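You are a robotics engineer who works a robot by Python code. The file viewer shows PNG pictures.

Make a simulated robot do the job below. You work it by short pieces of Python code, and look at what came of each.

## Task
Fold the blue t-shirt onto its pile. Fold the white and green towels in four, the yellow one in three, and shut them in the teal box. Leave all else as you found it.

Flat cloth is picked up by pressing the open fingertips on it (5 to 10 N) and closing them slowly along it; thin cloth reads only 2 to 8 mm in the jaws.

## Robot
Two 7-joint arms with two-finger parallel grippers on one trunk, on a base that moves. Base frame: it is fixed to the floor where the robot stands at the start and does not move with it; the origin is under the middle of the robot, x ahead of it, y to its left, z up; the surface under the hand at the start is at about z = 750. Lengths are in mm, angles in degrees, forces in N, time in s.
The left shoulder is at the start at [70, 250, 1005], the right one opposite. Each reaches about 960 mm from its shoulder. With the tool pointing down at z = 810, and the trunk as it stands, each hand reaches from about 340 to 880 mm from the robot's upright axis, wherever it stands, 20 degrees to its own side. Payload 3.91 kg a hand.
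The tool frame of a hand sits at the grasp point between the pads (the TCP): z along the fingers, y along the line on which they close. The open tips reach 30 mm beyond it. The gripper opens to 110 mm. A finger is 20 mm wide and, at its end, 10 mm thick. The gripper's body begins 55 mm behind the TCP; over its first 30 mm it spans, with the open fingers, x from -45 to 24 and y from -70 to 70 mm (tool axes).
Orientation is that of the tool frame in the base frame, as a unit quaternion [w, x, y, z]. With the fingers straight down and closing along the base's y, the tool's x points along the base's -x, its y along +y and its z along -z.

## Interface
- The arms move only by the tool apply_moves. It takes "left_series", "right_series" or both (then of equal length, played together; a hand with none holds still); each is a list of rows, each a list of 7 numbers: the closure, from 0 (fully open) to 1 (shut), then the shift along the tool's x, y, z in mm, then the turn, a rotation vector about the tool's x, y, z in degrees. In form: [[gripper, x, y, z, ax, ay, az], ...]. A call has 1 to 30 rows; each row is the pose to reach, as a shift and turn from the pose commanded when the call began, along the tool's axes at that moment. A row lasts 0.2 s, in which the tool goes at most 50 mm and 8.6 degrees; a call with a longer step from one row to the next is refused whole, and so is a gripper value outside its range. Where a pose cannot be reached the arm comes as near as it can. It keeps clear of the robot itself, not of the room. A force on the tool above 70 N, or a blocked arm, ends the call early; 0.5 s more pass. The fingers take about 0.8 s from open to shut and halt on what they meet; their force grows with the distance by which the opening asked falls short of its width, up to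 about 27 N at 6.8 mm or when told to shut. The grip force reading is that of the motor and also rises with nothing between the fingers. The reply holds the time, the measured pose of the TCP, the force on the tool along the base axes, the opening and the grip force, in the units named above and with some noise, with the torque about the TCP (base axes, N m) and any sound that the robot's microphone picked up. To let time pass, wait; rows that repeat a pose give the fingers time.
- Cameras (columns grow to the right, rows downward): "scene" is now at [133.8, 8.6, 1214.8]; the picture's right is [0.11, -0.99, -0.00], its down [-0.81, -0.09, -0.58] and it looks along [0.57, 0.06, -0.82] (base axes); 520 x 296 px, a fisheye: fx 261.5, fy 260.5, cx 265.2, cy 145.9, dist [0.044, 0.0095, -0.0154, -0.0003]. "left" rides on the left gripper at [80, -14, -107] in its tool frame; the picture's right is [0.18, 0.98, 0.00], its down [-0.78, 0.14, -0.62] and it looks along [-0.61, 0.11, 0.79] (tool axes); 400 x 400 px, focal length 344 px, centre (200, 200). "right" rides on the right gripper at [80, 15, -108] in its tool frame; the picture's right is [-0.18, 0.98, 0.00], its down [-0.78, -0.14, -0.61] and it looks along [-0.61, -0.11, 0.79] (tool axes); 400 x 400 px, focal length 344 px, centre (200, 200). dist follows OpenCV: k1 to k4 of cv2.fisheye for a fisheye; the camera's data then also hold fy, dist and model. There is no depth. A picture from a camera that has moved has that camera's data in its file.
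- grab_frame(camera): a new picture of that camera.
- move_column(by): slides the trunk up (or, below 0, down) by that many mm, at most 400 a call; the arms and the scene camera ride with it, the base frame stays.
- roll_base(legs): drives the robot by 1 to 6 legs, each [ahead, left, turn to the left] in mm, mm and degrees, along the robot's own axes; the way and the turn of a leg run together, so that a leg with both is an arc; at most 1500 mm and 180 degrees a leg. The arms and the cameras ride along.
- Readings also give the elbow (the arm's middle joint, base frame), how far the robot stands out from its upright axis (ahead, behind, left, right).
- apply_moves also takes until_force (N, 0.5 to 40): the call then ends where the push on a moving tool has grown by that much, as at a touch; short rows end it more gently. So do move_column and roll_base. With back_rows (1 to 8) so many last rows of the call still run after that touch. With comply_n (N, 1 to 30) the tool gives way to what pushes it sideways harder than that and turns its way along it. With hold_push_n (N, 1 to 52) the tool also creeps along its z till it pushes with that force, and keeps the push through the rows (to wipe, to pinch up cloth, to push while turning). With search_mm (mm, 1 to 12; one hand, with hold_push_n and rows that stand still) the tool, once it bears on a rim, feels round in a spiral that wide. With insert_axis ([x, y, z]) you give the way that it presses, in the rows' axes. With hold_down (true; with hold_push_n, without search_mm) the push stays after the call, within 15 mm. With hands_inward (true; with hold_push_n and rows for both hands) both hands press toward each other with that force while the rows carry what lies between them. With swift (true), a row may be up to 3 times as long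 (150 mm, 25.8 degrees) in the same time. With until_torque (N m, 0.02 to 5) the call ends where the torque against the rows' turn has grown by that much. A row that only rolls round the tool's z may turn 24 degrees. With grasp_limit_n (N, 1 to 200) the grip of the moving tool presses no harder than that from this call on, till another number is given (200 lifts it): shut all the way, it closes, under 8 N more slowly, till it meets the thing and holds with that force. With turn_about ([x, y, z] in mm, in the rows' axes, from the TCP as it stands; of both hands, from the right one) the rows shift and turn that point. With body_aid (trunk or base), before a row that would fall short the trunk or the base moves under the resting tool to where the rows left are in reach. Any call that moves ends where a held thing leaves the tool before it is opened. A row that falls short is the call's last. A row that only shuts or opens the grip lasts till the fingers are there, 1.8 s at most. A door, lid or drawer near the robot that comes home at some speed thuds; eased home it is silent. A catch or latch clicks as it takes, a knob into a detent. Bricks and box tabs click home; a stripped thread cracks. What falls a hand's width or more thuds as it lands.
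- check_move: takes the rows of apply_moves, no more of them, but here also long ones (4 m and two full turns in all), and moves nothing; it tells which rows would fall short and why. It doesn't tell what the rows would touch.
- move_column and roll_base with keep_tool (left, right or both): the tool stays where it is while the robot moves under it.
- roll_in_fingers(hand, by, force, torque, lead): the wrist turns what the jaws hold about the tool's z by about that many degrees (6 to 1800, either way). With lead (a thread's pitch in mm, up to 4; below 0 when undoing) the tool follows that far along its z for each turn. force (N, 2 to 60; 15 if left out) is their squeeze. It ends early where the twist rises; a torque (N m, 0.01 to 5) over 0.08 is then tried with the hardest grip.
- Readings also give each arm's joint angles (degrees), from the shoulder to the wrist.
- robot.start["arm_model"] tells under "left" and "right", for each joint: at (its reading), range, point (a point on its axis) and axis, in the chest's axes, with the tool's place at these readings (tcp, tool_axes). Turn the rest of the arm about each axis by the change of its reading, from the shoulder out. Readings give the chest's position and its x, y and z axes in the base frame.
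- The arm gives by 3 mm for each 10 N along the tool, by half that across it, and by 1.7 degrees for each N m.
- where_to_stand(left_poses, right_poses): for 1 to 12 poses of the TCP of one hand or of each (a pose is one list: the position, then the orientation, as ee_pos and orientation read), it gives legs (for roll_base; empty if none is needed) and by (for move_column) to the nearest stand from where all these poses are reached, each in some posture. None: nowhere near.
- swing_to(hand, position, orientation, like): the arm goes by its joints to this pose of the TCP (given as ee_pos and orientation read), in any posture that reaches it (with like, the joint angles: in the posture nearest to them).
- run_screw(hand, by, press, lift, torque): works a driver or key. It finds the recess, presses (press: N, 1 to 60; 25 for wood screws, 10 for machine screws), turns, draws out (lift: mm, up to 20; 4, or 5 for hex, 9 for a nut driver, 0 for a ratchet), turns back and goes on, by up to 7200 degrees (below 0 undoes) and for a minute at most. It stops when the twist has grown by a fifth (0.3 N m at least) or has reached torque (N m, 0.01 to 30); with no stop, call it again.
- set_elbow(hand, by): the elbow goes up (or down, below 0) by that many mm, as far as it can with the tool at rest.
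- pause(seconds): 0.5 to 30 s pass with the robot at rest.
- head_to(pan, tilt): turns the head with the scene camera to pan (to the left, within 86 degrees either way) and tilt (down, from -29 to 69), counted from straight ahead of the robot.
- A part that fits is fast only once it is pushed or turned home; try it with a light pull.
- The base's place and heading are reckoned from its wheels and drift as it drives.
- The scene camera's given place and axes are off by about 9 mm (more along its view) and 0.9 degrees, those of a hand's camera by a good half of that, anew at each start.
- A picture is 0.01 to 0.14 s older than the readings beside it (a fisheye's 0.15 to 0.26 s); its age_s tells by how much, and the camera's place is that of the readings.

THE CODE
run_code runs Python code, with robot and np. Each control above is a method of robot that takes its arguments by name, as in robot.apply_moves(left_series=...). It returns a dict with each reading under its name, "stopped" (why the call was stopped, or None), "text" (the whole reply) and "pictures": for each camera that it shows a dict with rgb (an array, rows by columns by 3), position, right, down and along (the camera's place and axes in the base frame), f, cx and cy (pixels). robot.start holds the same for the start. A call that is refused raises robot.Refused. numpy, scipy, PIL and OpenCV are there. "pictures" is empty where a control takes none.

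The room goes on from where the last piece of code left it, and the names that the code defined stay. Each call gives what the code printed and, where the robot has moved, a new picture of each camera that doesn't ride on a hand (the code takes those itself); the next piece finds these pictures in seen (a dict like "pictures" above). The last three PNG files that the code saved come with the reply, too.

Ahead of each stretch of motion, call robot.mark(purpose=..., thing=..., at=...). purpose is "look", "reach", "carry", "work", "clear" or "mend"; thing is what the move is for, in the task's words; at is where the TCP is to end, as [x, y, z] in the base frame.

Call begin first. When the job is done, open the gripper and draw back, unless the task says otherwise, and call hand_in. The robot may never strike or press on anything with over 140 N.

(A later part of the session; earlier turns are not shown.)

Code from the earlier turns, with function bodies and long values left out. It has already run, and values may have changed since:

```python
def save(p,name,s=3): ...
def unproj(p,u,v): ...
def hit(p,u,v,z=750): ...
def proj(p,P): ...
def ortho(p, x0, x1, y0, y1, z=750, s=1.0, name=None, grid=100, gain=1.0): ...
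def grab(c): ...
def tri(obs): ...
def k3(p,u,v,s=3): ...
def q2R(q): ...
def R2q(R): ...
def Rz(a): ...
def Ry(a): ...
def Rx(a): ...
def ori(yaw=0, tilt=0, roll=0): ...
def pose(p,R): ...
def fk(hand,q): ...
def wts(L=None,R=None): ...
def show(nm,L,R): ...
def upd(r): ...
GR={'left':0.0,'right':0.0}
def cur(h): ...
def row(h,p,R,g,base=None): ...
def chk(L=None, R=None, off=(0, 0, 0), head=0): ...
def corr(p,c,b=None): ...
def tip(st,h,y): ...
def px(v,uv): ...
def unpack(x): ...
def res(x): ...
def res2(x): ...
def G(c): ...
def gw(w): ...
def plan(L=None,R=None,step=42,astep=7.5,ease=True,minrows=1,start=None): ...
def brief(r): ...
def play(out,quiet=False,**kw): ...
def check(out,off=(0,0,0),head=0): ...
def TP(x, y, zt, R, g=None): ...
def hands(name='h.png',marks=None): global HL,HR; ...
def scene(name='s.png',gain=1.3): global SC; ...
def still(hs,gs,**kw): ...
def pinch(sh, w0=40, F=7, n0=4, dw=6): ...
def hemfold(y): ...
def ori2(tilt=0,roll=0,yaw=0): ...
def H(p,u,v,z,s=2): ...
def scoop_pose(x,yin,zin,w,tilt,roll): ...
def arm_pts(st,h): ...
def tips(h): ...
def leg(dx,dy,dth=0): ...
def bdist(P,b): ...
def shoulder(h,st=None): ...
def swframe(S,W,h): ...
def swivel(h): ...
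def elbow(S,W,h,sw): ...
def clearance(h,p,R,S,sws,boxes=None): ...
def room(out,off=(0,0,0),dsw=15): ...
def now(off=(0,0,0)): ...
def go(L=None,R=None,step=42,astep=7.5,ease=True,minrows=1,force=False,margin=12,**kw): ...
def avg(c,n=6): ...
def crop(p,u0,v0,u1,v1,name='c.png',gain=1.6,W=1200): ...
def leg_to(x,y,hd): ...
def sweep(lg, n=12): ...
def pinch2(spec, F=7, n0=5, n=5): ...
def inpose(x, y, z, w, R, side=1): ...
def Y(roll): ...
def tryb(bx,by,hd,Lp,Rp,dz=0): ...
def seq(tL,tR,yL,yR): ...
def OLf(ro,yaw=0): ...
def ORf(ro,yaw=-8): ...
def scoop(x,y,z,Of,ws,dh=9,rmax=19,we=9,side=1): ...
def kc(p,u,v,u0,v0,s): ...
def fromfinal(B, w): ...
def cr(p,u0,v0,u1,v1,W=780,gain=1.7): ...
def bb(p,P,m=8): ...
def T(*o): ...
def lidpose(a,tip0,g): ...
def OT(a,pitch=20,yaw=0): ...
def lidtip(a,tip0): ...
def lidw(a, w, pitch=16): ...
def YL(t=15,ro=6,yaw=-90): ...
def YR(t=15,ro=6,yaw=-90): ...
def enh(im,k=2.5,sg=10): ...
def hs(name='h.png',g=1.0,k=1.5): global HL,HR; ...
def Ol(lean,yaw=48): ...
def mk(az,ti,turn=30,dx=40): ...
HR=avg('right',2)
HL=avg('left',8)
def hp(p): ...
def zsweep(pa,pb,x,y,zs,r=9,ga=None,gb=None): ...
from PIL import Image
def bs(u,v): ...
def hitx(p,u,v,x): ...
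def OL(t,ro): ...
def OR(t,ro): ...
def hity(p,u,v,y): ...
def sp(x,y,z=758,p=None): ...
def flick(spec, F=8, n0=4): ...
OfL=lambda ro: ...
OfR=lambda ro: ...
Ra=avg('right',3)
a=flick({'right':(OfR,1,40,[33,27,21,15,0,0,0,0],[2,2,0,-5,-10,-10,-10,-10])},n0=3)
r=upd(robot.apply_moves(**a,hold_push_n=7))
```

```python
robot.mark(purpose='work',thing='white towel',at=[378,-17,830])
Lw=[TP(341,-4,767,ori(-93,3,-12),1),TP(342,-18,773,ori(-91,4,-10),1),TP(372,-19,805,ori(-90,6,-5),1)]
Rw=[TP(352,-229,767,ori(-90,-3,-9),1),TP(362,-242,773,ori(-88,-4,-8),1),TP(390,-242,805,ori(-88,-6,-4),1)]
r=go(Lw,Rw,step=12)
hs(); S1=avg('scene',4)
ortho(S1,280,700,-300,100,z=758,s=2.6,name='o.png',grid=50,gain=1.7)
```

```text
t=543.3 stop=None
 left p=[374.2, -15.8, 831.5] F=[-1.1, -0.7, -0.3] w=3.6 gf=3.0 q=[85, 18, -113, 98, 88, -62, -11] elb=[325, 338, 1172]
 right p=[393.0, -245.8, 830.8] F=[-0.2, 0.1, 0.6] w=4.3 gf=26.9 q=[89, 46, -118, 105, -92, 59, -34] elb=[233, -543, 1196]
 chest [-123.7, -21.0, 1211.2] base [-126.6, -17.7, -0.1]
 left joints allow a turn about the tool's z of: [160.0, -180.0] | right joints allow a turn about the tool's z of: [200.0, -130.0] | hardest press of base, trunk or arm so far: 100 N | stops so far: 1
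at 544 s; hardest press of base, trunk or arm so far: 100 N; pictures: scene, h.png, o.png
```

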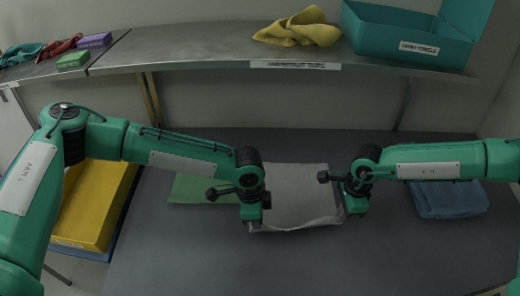

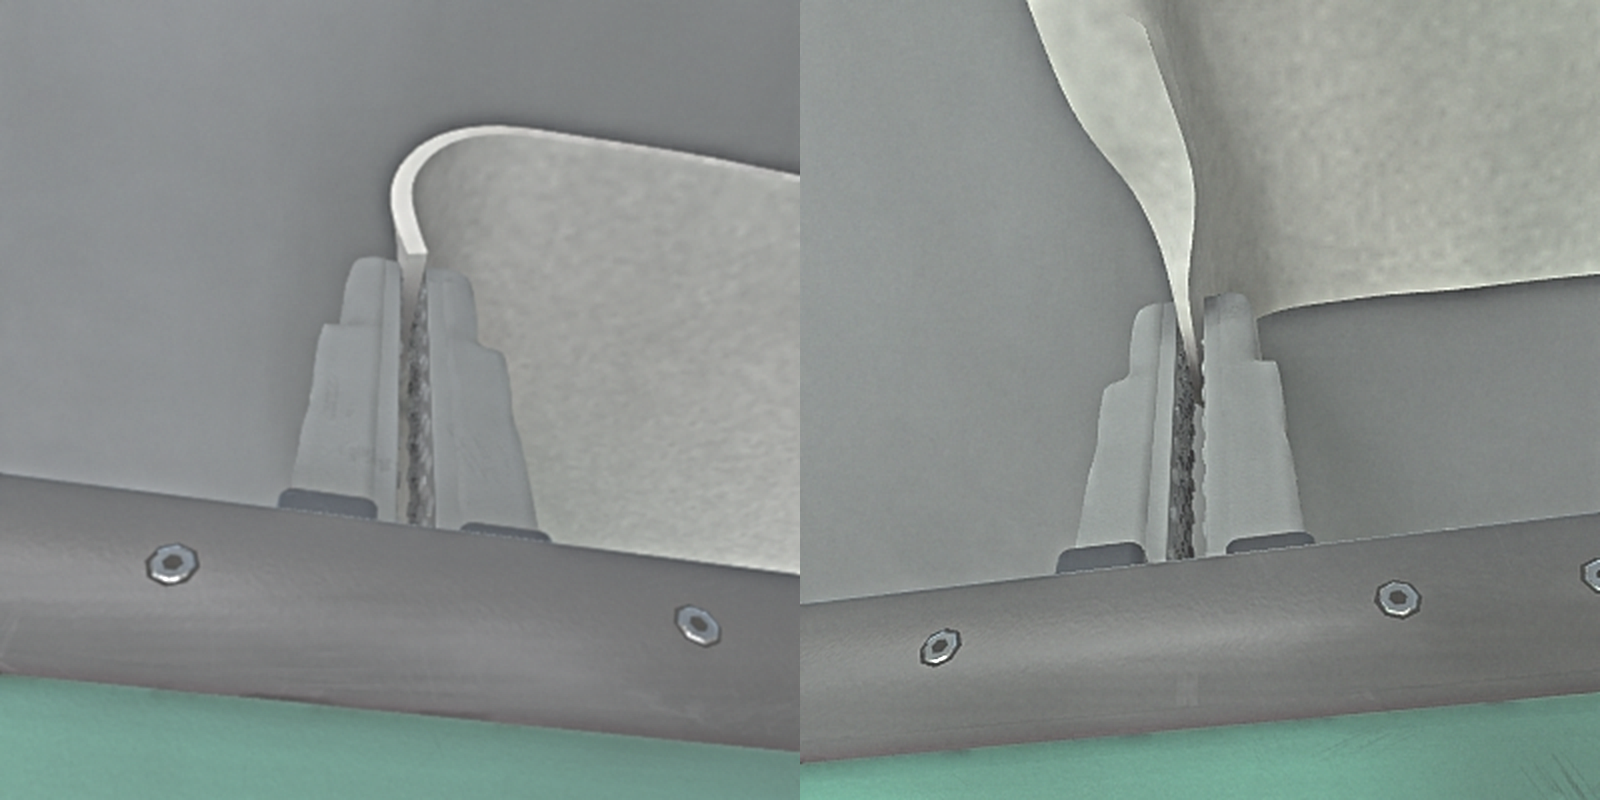

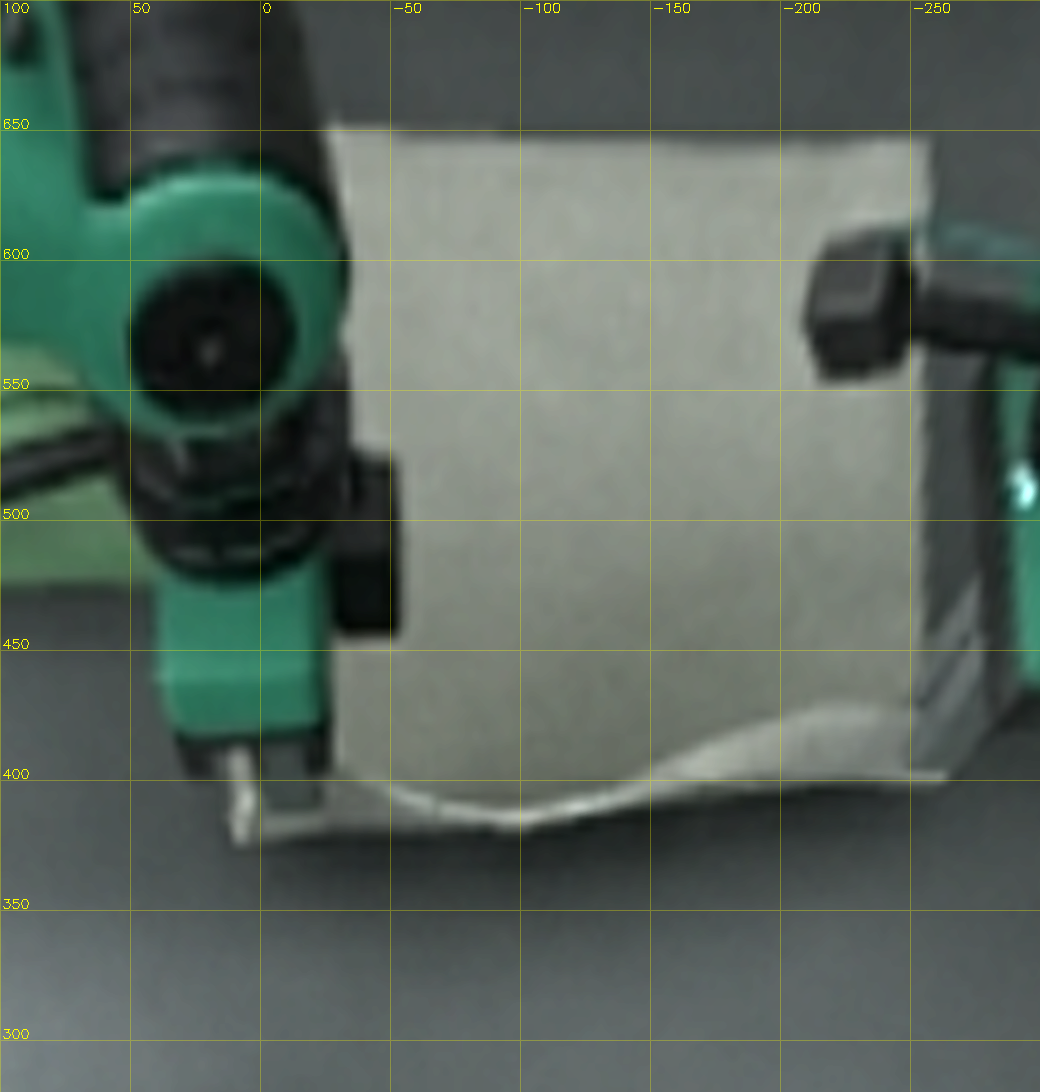

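```python
robot.mark(purpose='work',thing='white towel',at=[615,-9,816])
Lw=[TP(430,-17,860,ori(-90,6,2),1),TP(490,-16,890,ori(-90,6,8),1),TP(555,-14,848,ori(-90,6,8),1),TP(618,-13,787,ori(-90,6,6),1)]
Rw=[TP(438,-242,848,ori(-89,-6,2),1),TP(487,-242,876,ori(-90,-6,7),1),TP(543,-241,842,ori(-90,-6,4),1),TP(600,-240,786,ori(-90,-6,-3),1)]
out=plan(Lw,Rw,28,7); print(check(out),room(out),len(out['left']))
r=go(Lw,Rw,step=28)
hs(); S1=avg('scene',4)
ortho(S1,380,720,-300,300,z=762,s=2.5,name='o.png',grid=50,gain=1.7)
```

```text
every row is in reach {'left': (34, 'fore/shelf', 7), 'right': (36, 'fore/shelf', 9)} 13
t=547.0 stop=None
 left p=[614.3, -9.9, 816.3] F=[-1.4, -1.5, 0.2] w=3.6 gf=3.3 q=[80, 5, -107, 50, 93, -61, -43] elb=[334, 248, 1136]
 right p=[601.2, -243.6, 815.0] F=[-0.1, 0.8, 0.4] w=4.3 gf=26.6 q=[82, 25, -110, 57, -76, 66, -61] elb=[305, -425, 1153]
 chest [-122.9, -20.8, 1213.1] base [-126.6, -17.7, -0.1]
 left joints allow a turn about the tool's z of: [120.0, -220.0] | right joints allow a turn about the tool's z of: [240.0, -110.0] | hardest press of base, trunk or arm so far: 100 N | stops so far: 1
at 547 s; hardest press of base, trunk or arm so far: 100 N; pictures: scene, h.png, o.png
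```

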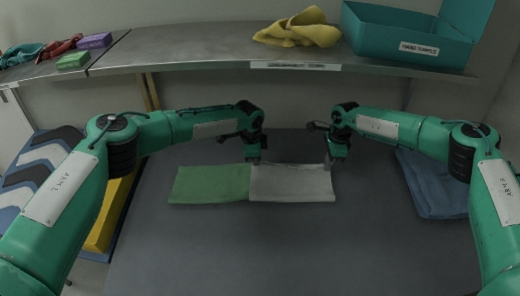

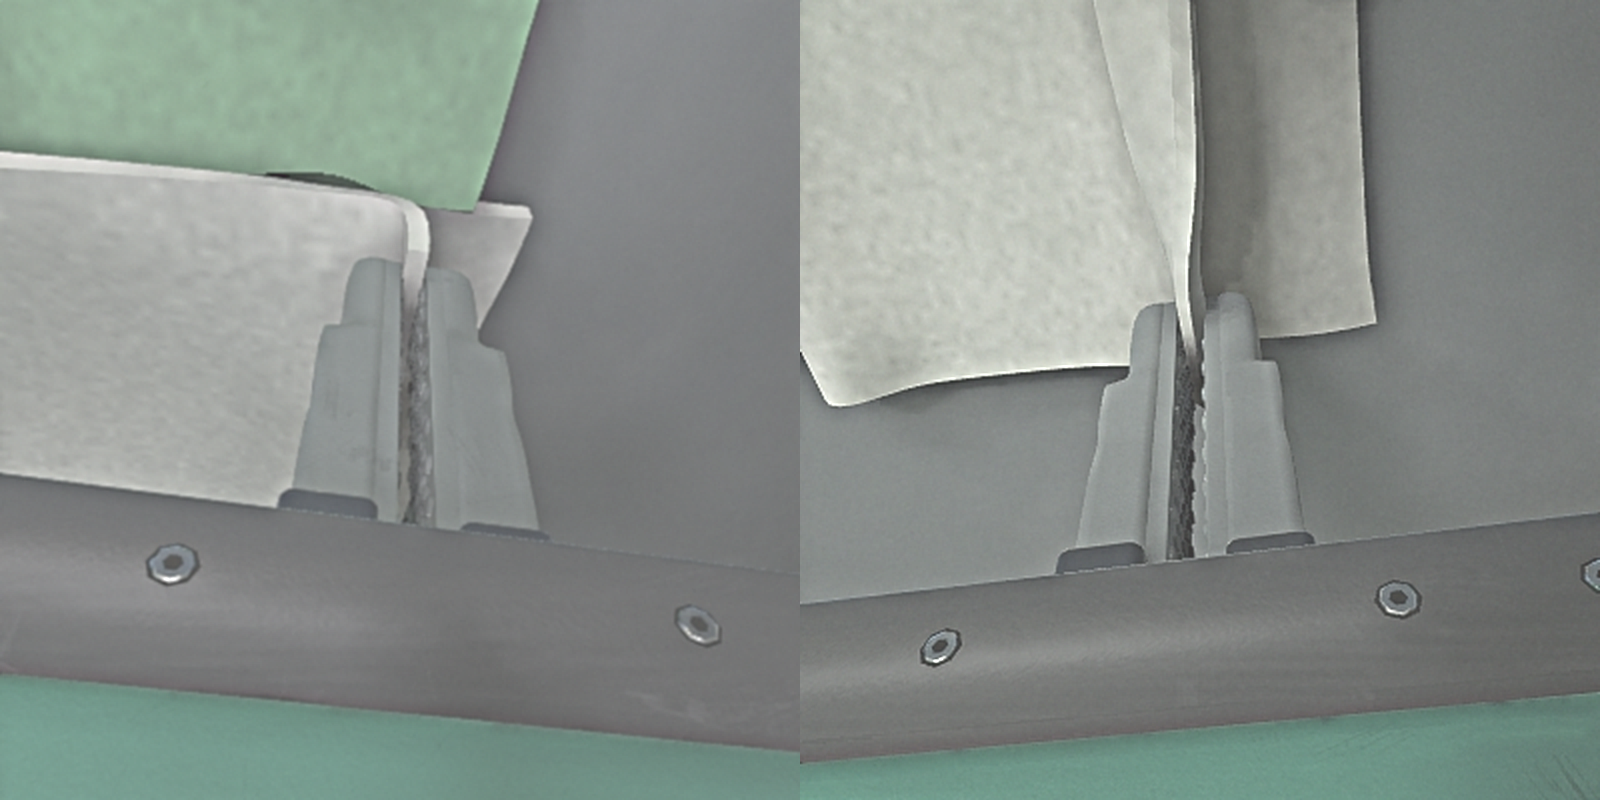

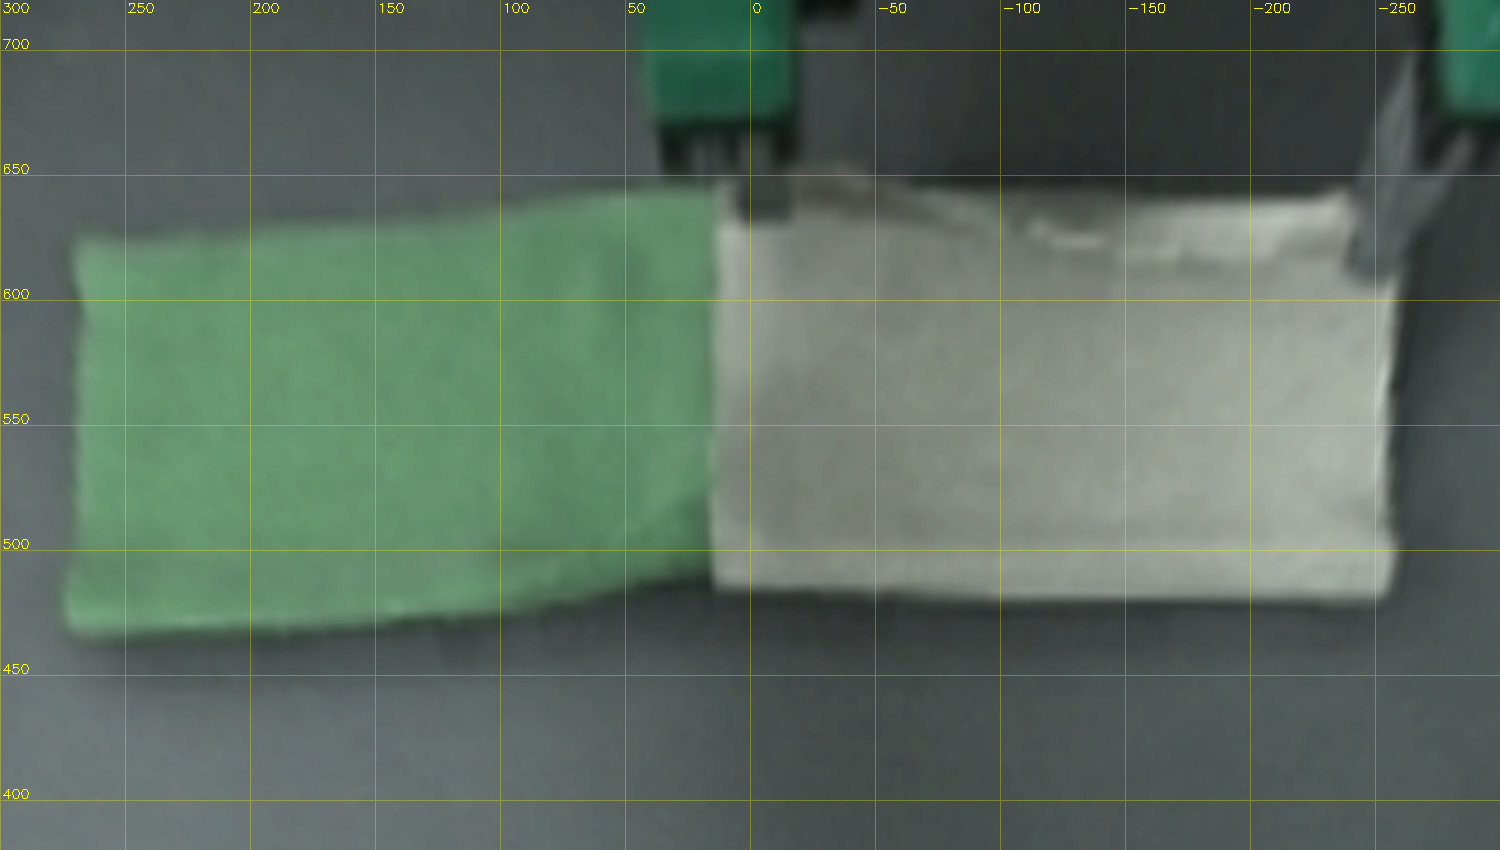

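```python
print(hit(HL,265,106,766),hit(HR,287,161,757))
Lw=[TP(630,-13,776,ori(-90,4,6),1),TP(633,-13,774,ori(-90,3,6),1)]
Rw=[TP(613,-240,771,ori(-90,-5,-6),1),TP(617,-240,768,ori(-90,-4,-6),1)]
L2=[TP(636,-13,774,ori(-90,3,7),gw(22)),TP(648,-14,774,ori(-90,3,11),gw(24)),TP(664,-15,775,ori(-90,3,15),gw(24)),TP(660,-10,806,ori(-90,5,18),gw(28))]
R2=[TP(620,-240,768,ori(-90,-4,-6),gw(22)),TP(638,-240,767,ori(-90,-4,-2),gw(24)),TP(662,-240,767,ori(-90,-4,4),gw(24)),TP(660,-240,802,ori(-90,-6,9),gw(28))]
out=plan(Lw+L2,Rw+R2,12,6); print(check(out),room(out),len(out['left']))
robot.mark(purpose='work',thing='white towel',at=[630,-11,803])
r=go(Lw,Rw,step=12,quiet=True)
robot.mark(purpose='clear',thing='white towel',at=[651,-8,834])
r=go(L2,R2,step=12)
hs(); S1=avg('scene',4)
ortho(S1,380,720,-300,300,z=764,s=2.5,name='o.png',grid=50,gain=1.7)
```

```text
[647.42   1.15 766.  ] [ 644.29 -258.05  757.  ]
every row is in reach {'left': (49, 'fore/shelf', 9), 'right': (37, 'fore/shelf', 9)} 10
t=551.2 stop=None
 left p=[651.4, -6.3, 834.0] F=[-0.9, -0.5, -0.4] w=26.9 gf=0.2 q=[83, 5, -112, 52, 86, -52, -36] elb=[338, 248, 1154]
 right p=[655.0, -243.3, 830.9] F=[0.0, 0.4, 0.4] w=26.4 gf=0.1 q=[83, 24, -109, 53, -81, 58, -61] elb=[311, -413, 1157]
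 chest [-122.6, -20.6, 1210.2] base [-126.6, -17.7, -0.1]
 left joints allow a turn about the tool's z of: [130.0, -210.0] | right joints allow a turn about the tool's z of: [240.0, -110.0] | hardest press of base, trunk or arm so far: 100 N | stops so far: 1
at 551 s; hardest press of base, trunk or arm so far: 100 N; pictures: scene, h.png, o.png
```

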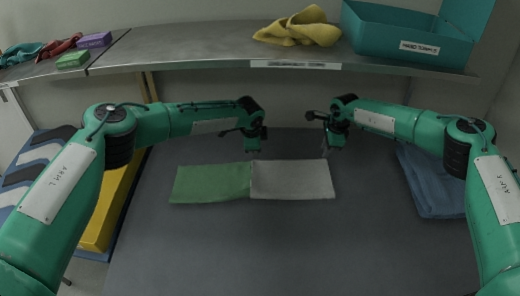

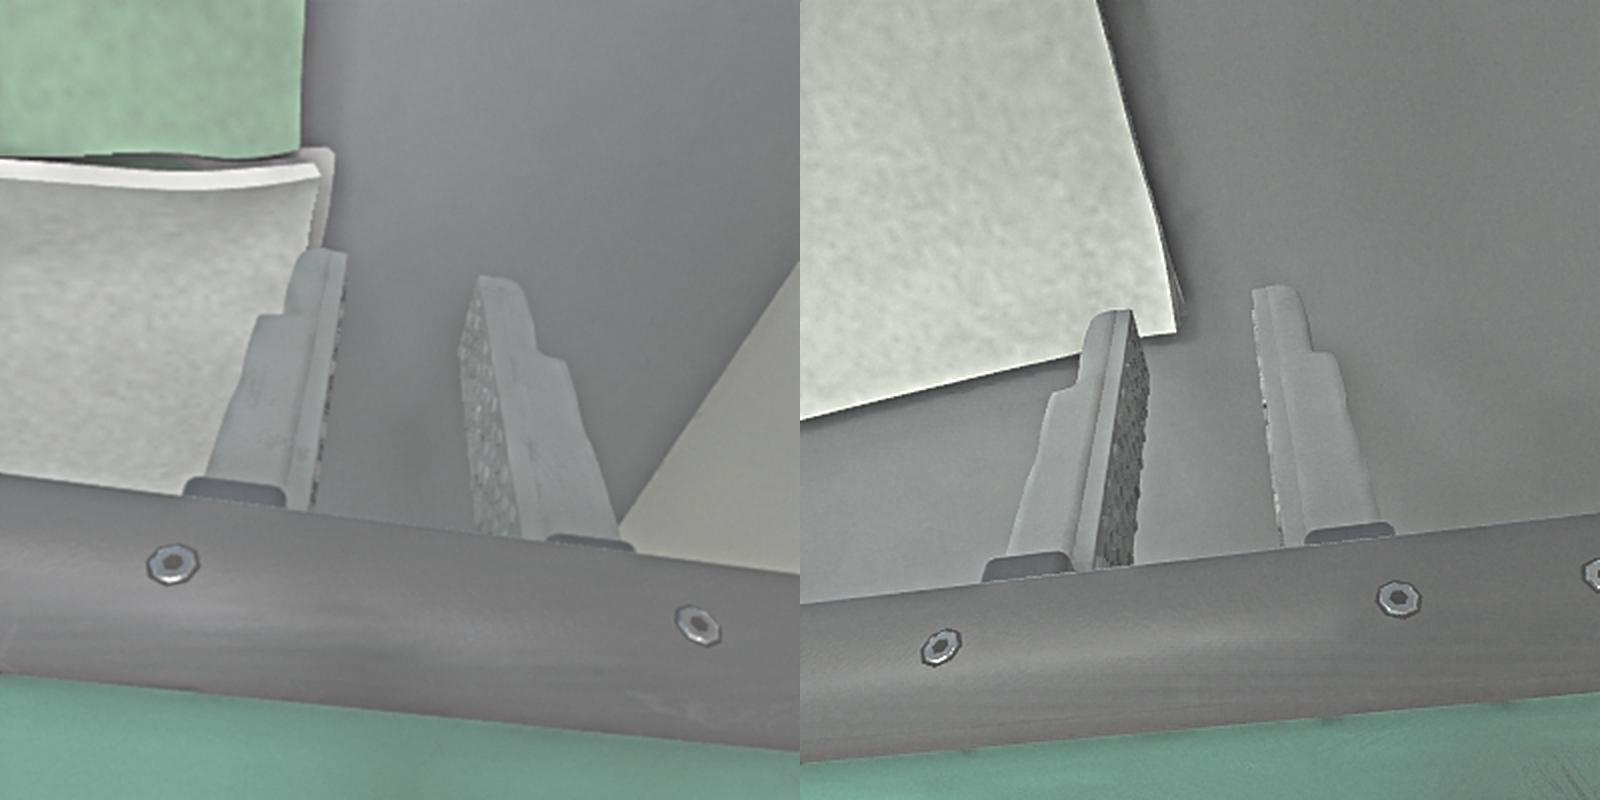

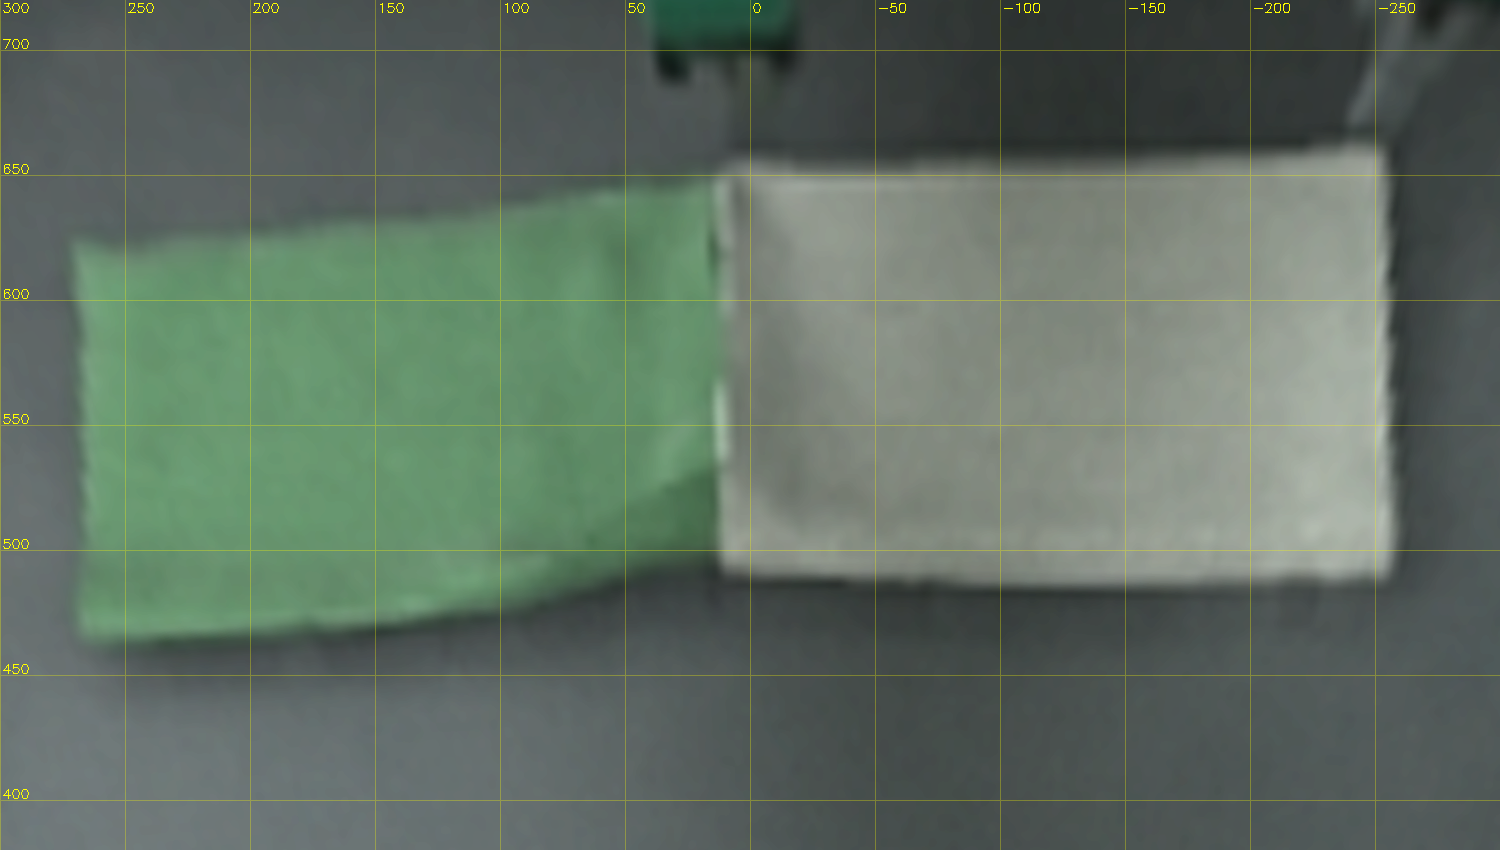

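```python
S_half=S1
robot.mark(purpose='reach',thing='green and white towels',at=[543,264,828])
Lw=[TP(545,260,798,ori(-2,6,-6),gw(44))]
Rw=[TP(574,-247,798,ori(0,6,6),gw(44))]
out=plan(Lw,Rw,42,8); print(check(out),room(out),len(out['left']))
r=go(Lw,Rw,step=42,astep=8)
hs()
a=ortho(HL,450,650,190,320,z=762,s=5,grid=20); b=ortho(HR,470,670,-310,-180,z=762,s=5,grid=20)
Image.fromarray(np.hstack([a,b])).save('a.png')
```

```text
every row is in reach {'left': (45, 'fore/shelf', 0), 'right': (37, 'fore/shelf', 0)} 13
t=554.9 stop=None
 left p=[541.1, 262.7, 827.0] F=[-0.9, -0.7, -0.1] w=43.7 gf=0.0 q=[86, 42, -113, 82, 92, -55, 37] elb=[251, 483, 1181]
 right p=[571.1, -249.3, 825.6] F=[-0.1, 0.3, 0.6] w=44.4 gf=0.0 q=[84, 34, -110, 75, -88, 57, -138] elb=[280, -479, 1169]
 chest [-123.0, -19.5, 1210.6] base [-126.6, -17.7, -0.1]
 left joints allow a turn about the tool's z of: [200.0, -130.0] | right joints allow a turn about the tool's z of: [310.0, -30.0] | hardest press of base, trunk or arm so far: 100 N | stops so far: 1
at 555 s; hardest press of base, trunk or arm so far: 100 N; pictures: scene, h.png, a.png
```

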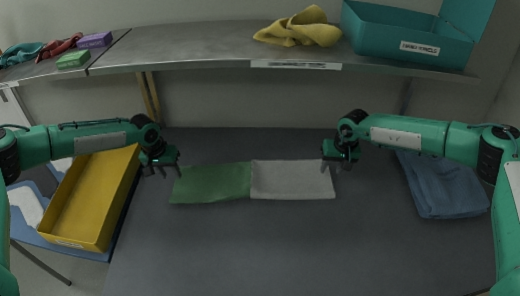

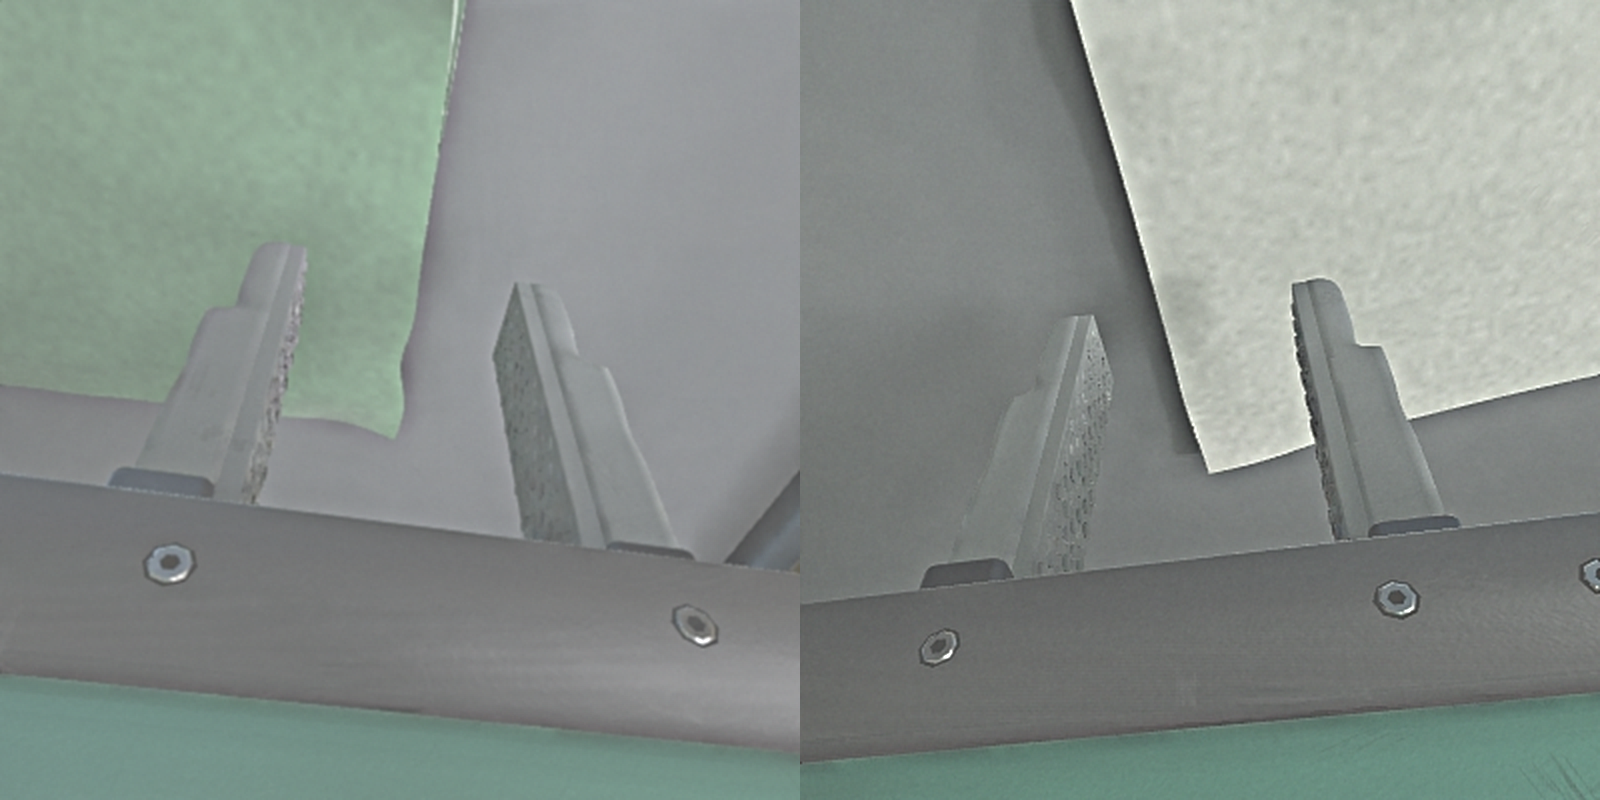

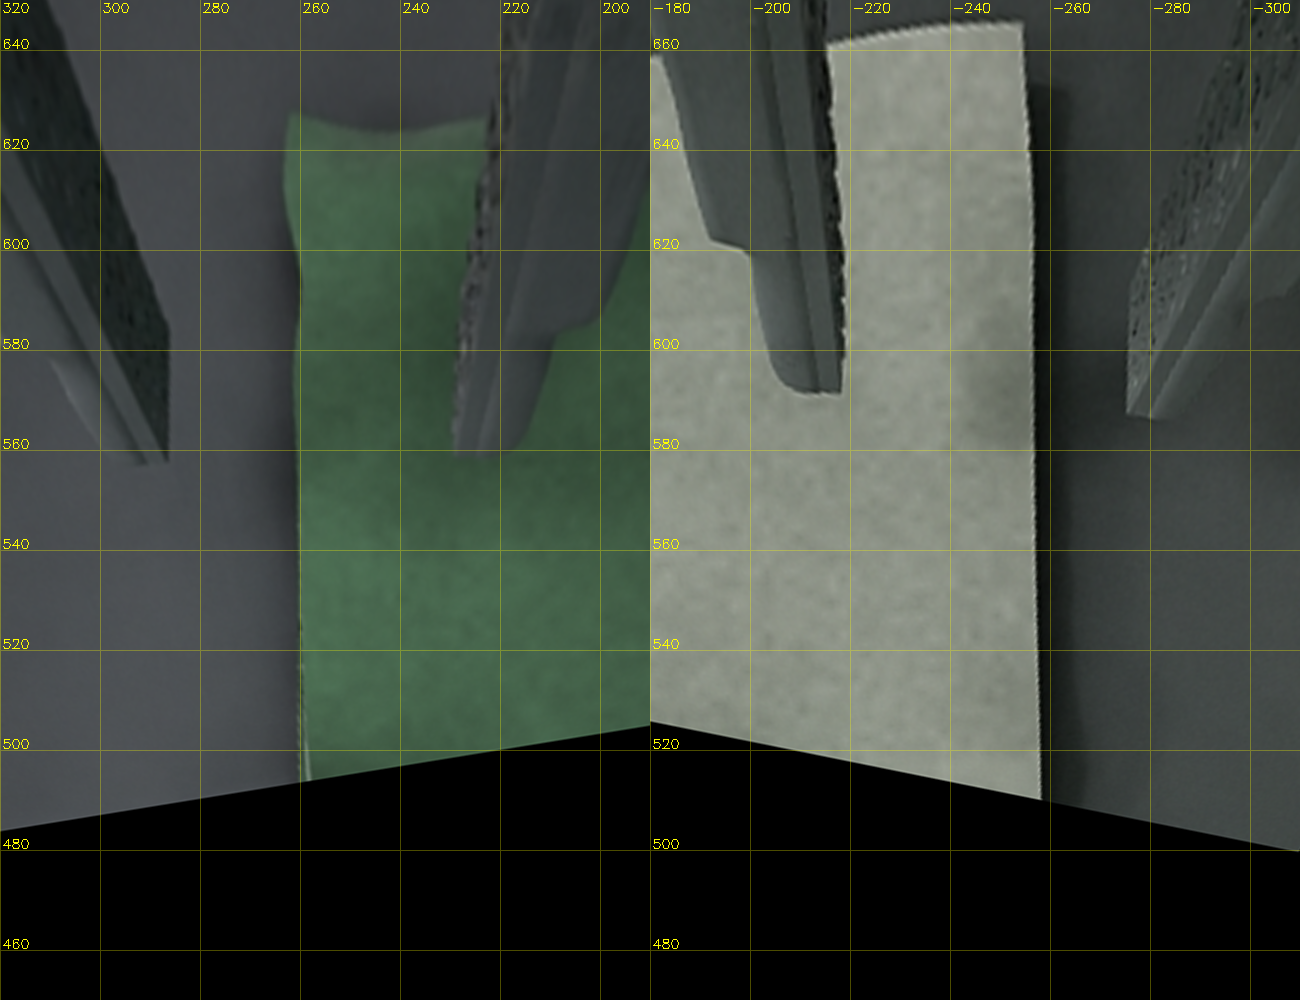

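```python
robot.mark(purpose='reach',thing='green and white towels',at=[543,236,790])
OfL=lambda ro: ori(0,4,-ro); OfR=lambda ro: ori(0,4,ro)
r=go([inpose(545,230,763,44,OfL(6),-1)],[inpose(574,-227,763,44,OfR(6),1)],step=20,quiet=True)
ws=[38,32,26,20,15,0,0,0,0]; ros=[6.5,7.5,9,10,9,6,6,6,6]
a=flick({'left':(OfL,-1,44,ws,ros),'right':(OfR,1,44,ws,ros)},n0=3)
r=upd(robot.apply_moves(**a,hold_push_n=7)); GR['left']=GR['right']=1.0; brief(r)
print(tips('left'),tips('right'))
hs()
```

```text
t=558.5 stop=None
 left p=[544.1, 234.7, 789.0] F=[-1.0, 1.1, 6.9] w=7.0 gf=6.9 q=[82, 37, -112, 76, 91, -55, 40] elb=[269, 453, 1155]
 right p=[573.0, -232.1, 789.7] F=[0.7, -1.1, 7.0] w=7.4 gf=6.3 q=[81, 30, -111, 69, -86, 56, -141] elb=[292, -451, 1148]
 chest [-124.5, -19.6, 1211.1] base [-126.6, -17.7, -0.1]
 left_mean force: [-1.1, 1.48, 7.12] | right_mean force: [0.32, -1.26, 7.19] | left joints allow a turn about the tool's z of: [210.0, -130.0] | right joints allow a turn about the tool's z of: [320.0, -30.0] | hardest press of base, trunk or arm so far: 100 N | stops so far: 1
[546.11 231.8  760.22] [ 575.07 -229.14  760.93]
at 559 s; hardest press of base, trunk or arm so far: 100 N; pictures: scene, h.png
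```

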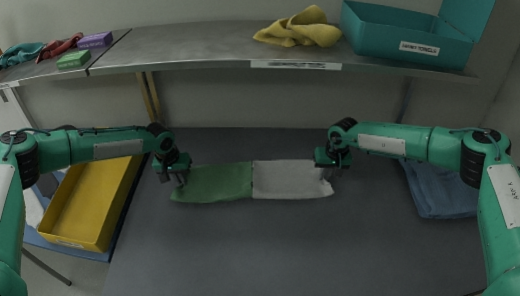

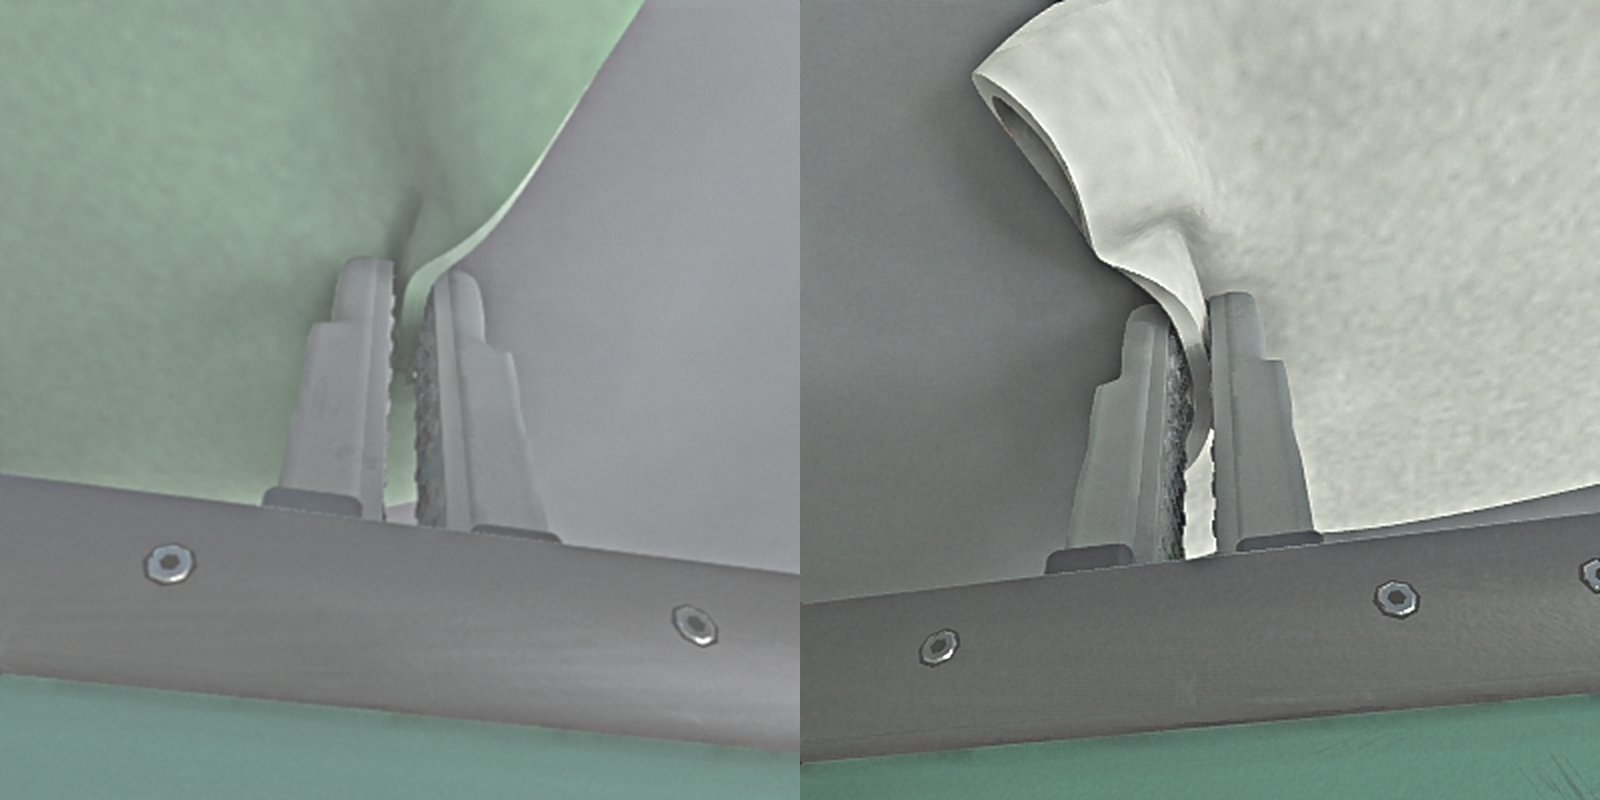

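```python
robot.mark(purpose='work',thing='green and white towels',at=[556,243,815])
Lw=[TP(547,234,768,OfL(5),1),TP(560,246,786,ori(-2,5,0),1)]
Rw=[TP(575,-231,768,OfR(5),1),TP(580,-240,786,ori(1,5,0),1)]
r=go(Lw,Rw,step=10)
hs(); S1=avg('scene',6)
Image.fromarray(enh(cr(S1,150,130,360,220,1560,1.9),1.5)).save('b.png')
```

```text
t=560.1 stop=None
 left p=[556.7, 245.6, 812.7] F=[-0.8, -1.1, -0.5] w=6.2 gf=4.7 q=[85, 36, -114, 77, 88, -59, 41] elb=[275, 449, 1172]
 right p=[577.0, -239.3, 812.1] F=[0.1, 0.8, 0.3] w=7.0 gf=4.6 q=[84, 29, -114, 71, -90, 60, -137] elb=[297, -448, 1168]
 chest [-122.9, -19.7, 1210.7] base [-126.6, -17.7, -0.1]
 left joints allow a turn about the tool's z of: [210.0, -130.0] | right joints allow a turn about the tool's z of: [310.0, -30.0] | hardest press of base, trunk or arm so far: 100 N | stops so far: 1
at 560 s; hardest press of base, trunk or arm so far: 100 N; pictures: scene, h.png, b.png
```

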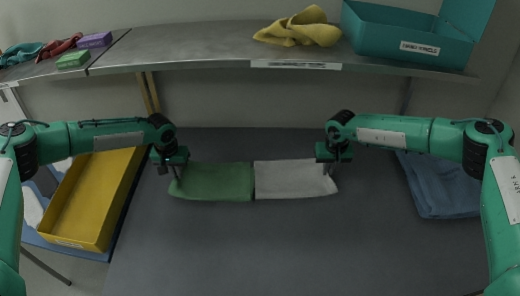

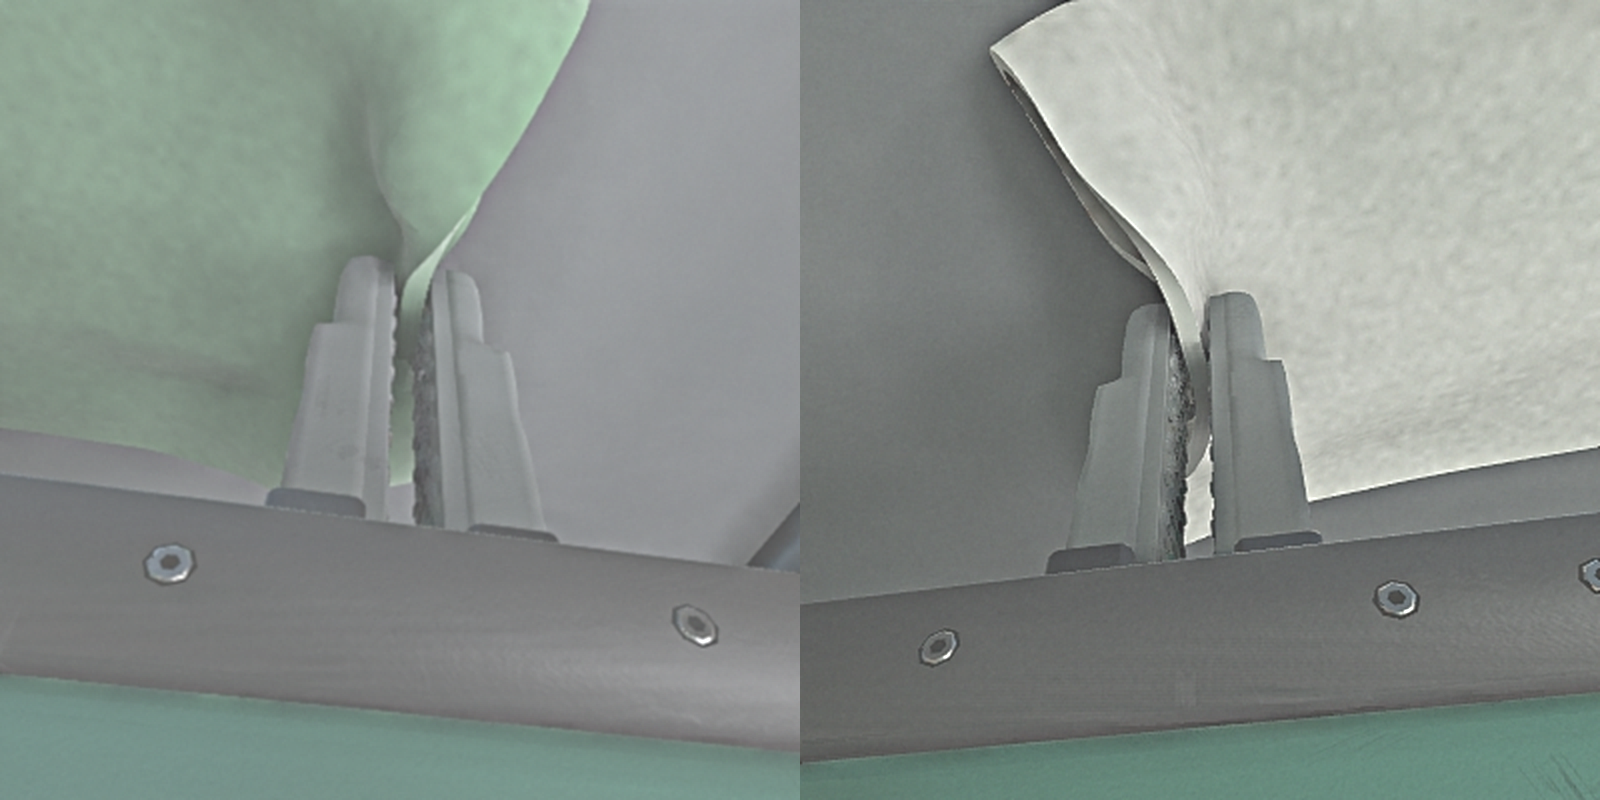

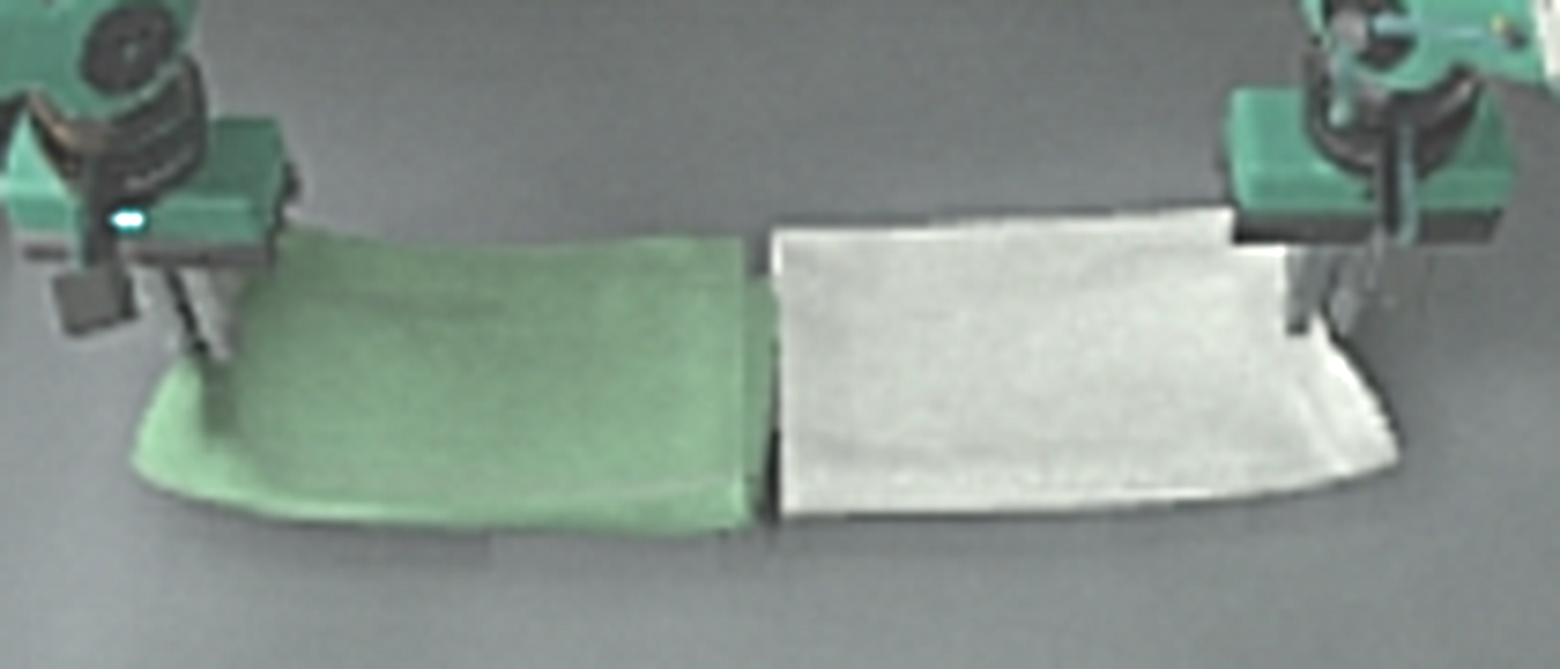

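```python
robot.mark(purpose='work',thing='green towel',at=[558,44,815])
Lw=[TP(560,200,830,ori(-1,6,2),1),TP(560,145,860,ori(0,7,6),1),TP(560,95,828,ori(0,6,14),1),TP(560,52,790,ori(0,5,20),1)]
out=plan(Lw,None,24,7); print(check(out),room(out),len(out['left']))
r=go(Lw,None,step=24)
hs(); S1=avg('scene',6)
Image.fromarray(enh(cr(S1,150,130,360,220,1560,1.9),1.5)).save('b.png')
```

```text
every row is in reach {'left': (20, 'fore/shelf', 5)} 12
t=563.7 stop=None
 left p=[557.5, 42.4, 815.0] F=[-0.9, -0.4, -0.2] w=6.0 gf=3.9 q=[85, 5, -118, 62, 84, -77, 63] elb=[339, 244, 1165]
 right p=[576.9, -240.2, 811.5] F=[-0.1, 0.5, 0.2] w=7.0 gf=4.7 q=[84, 29, -114, 71, -90, 60, -137] elb=[297, -449, 1167]
 chest [-122.6, -21.0, 1209.0] base [-126.6, -17.7, -0.1]
 left joints allow a turn about the tool's z of: [230.0, -110.0] | hardest press of base, trunk or arm so far: 100 N | stops so far: 1
at 564 s; hardest press of base, trunk or arm so far: 100 N; pictures: scene, h.png, b.png
```

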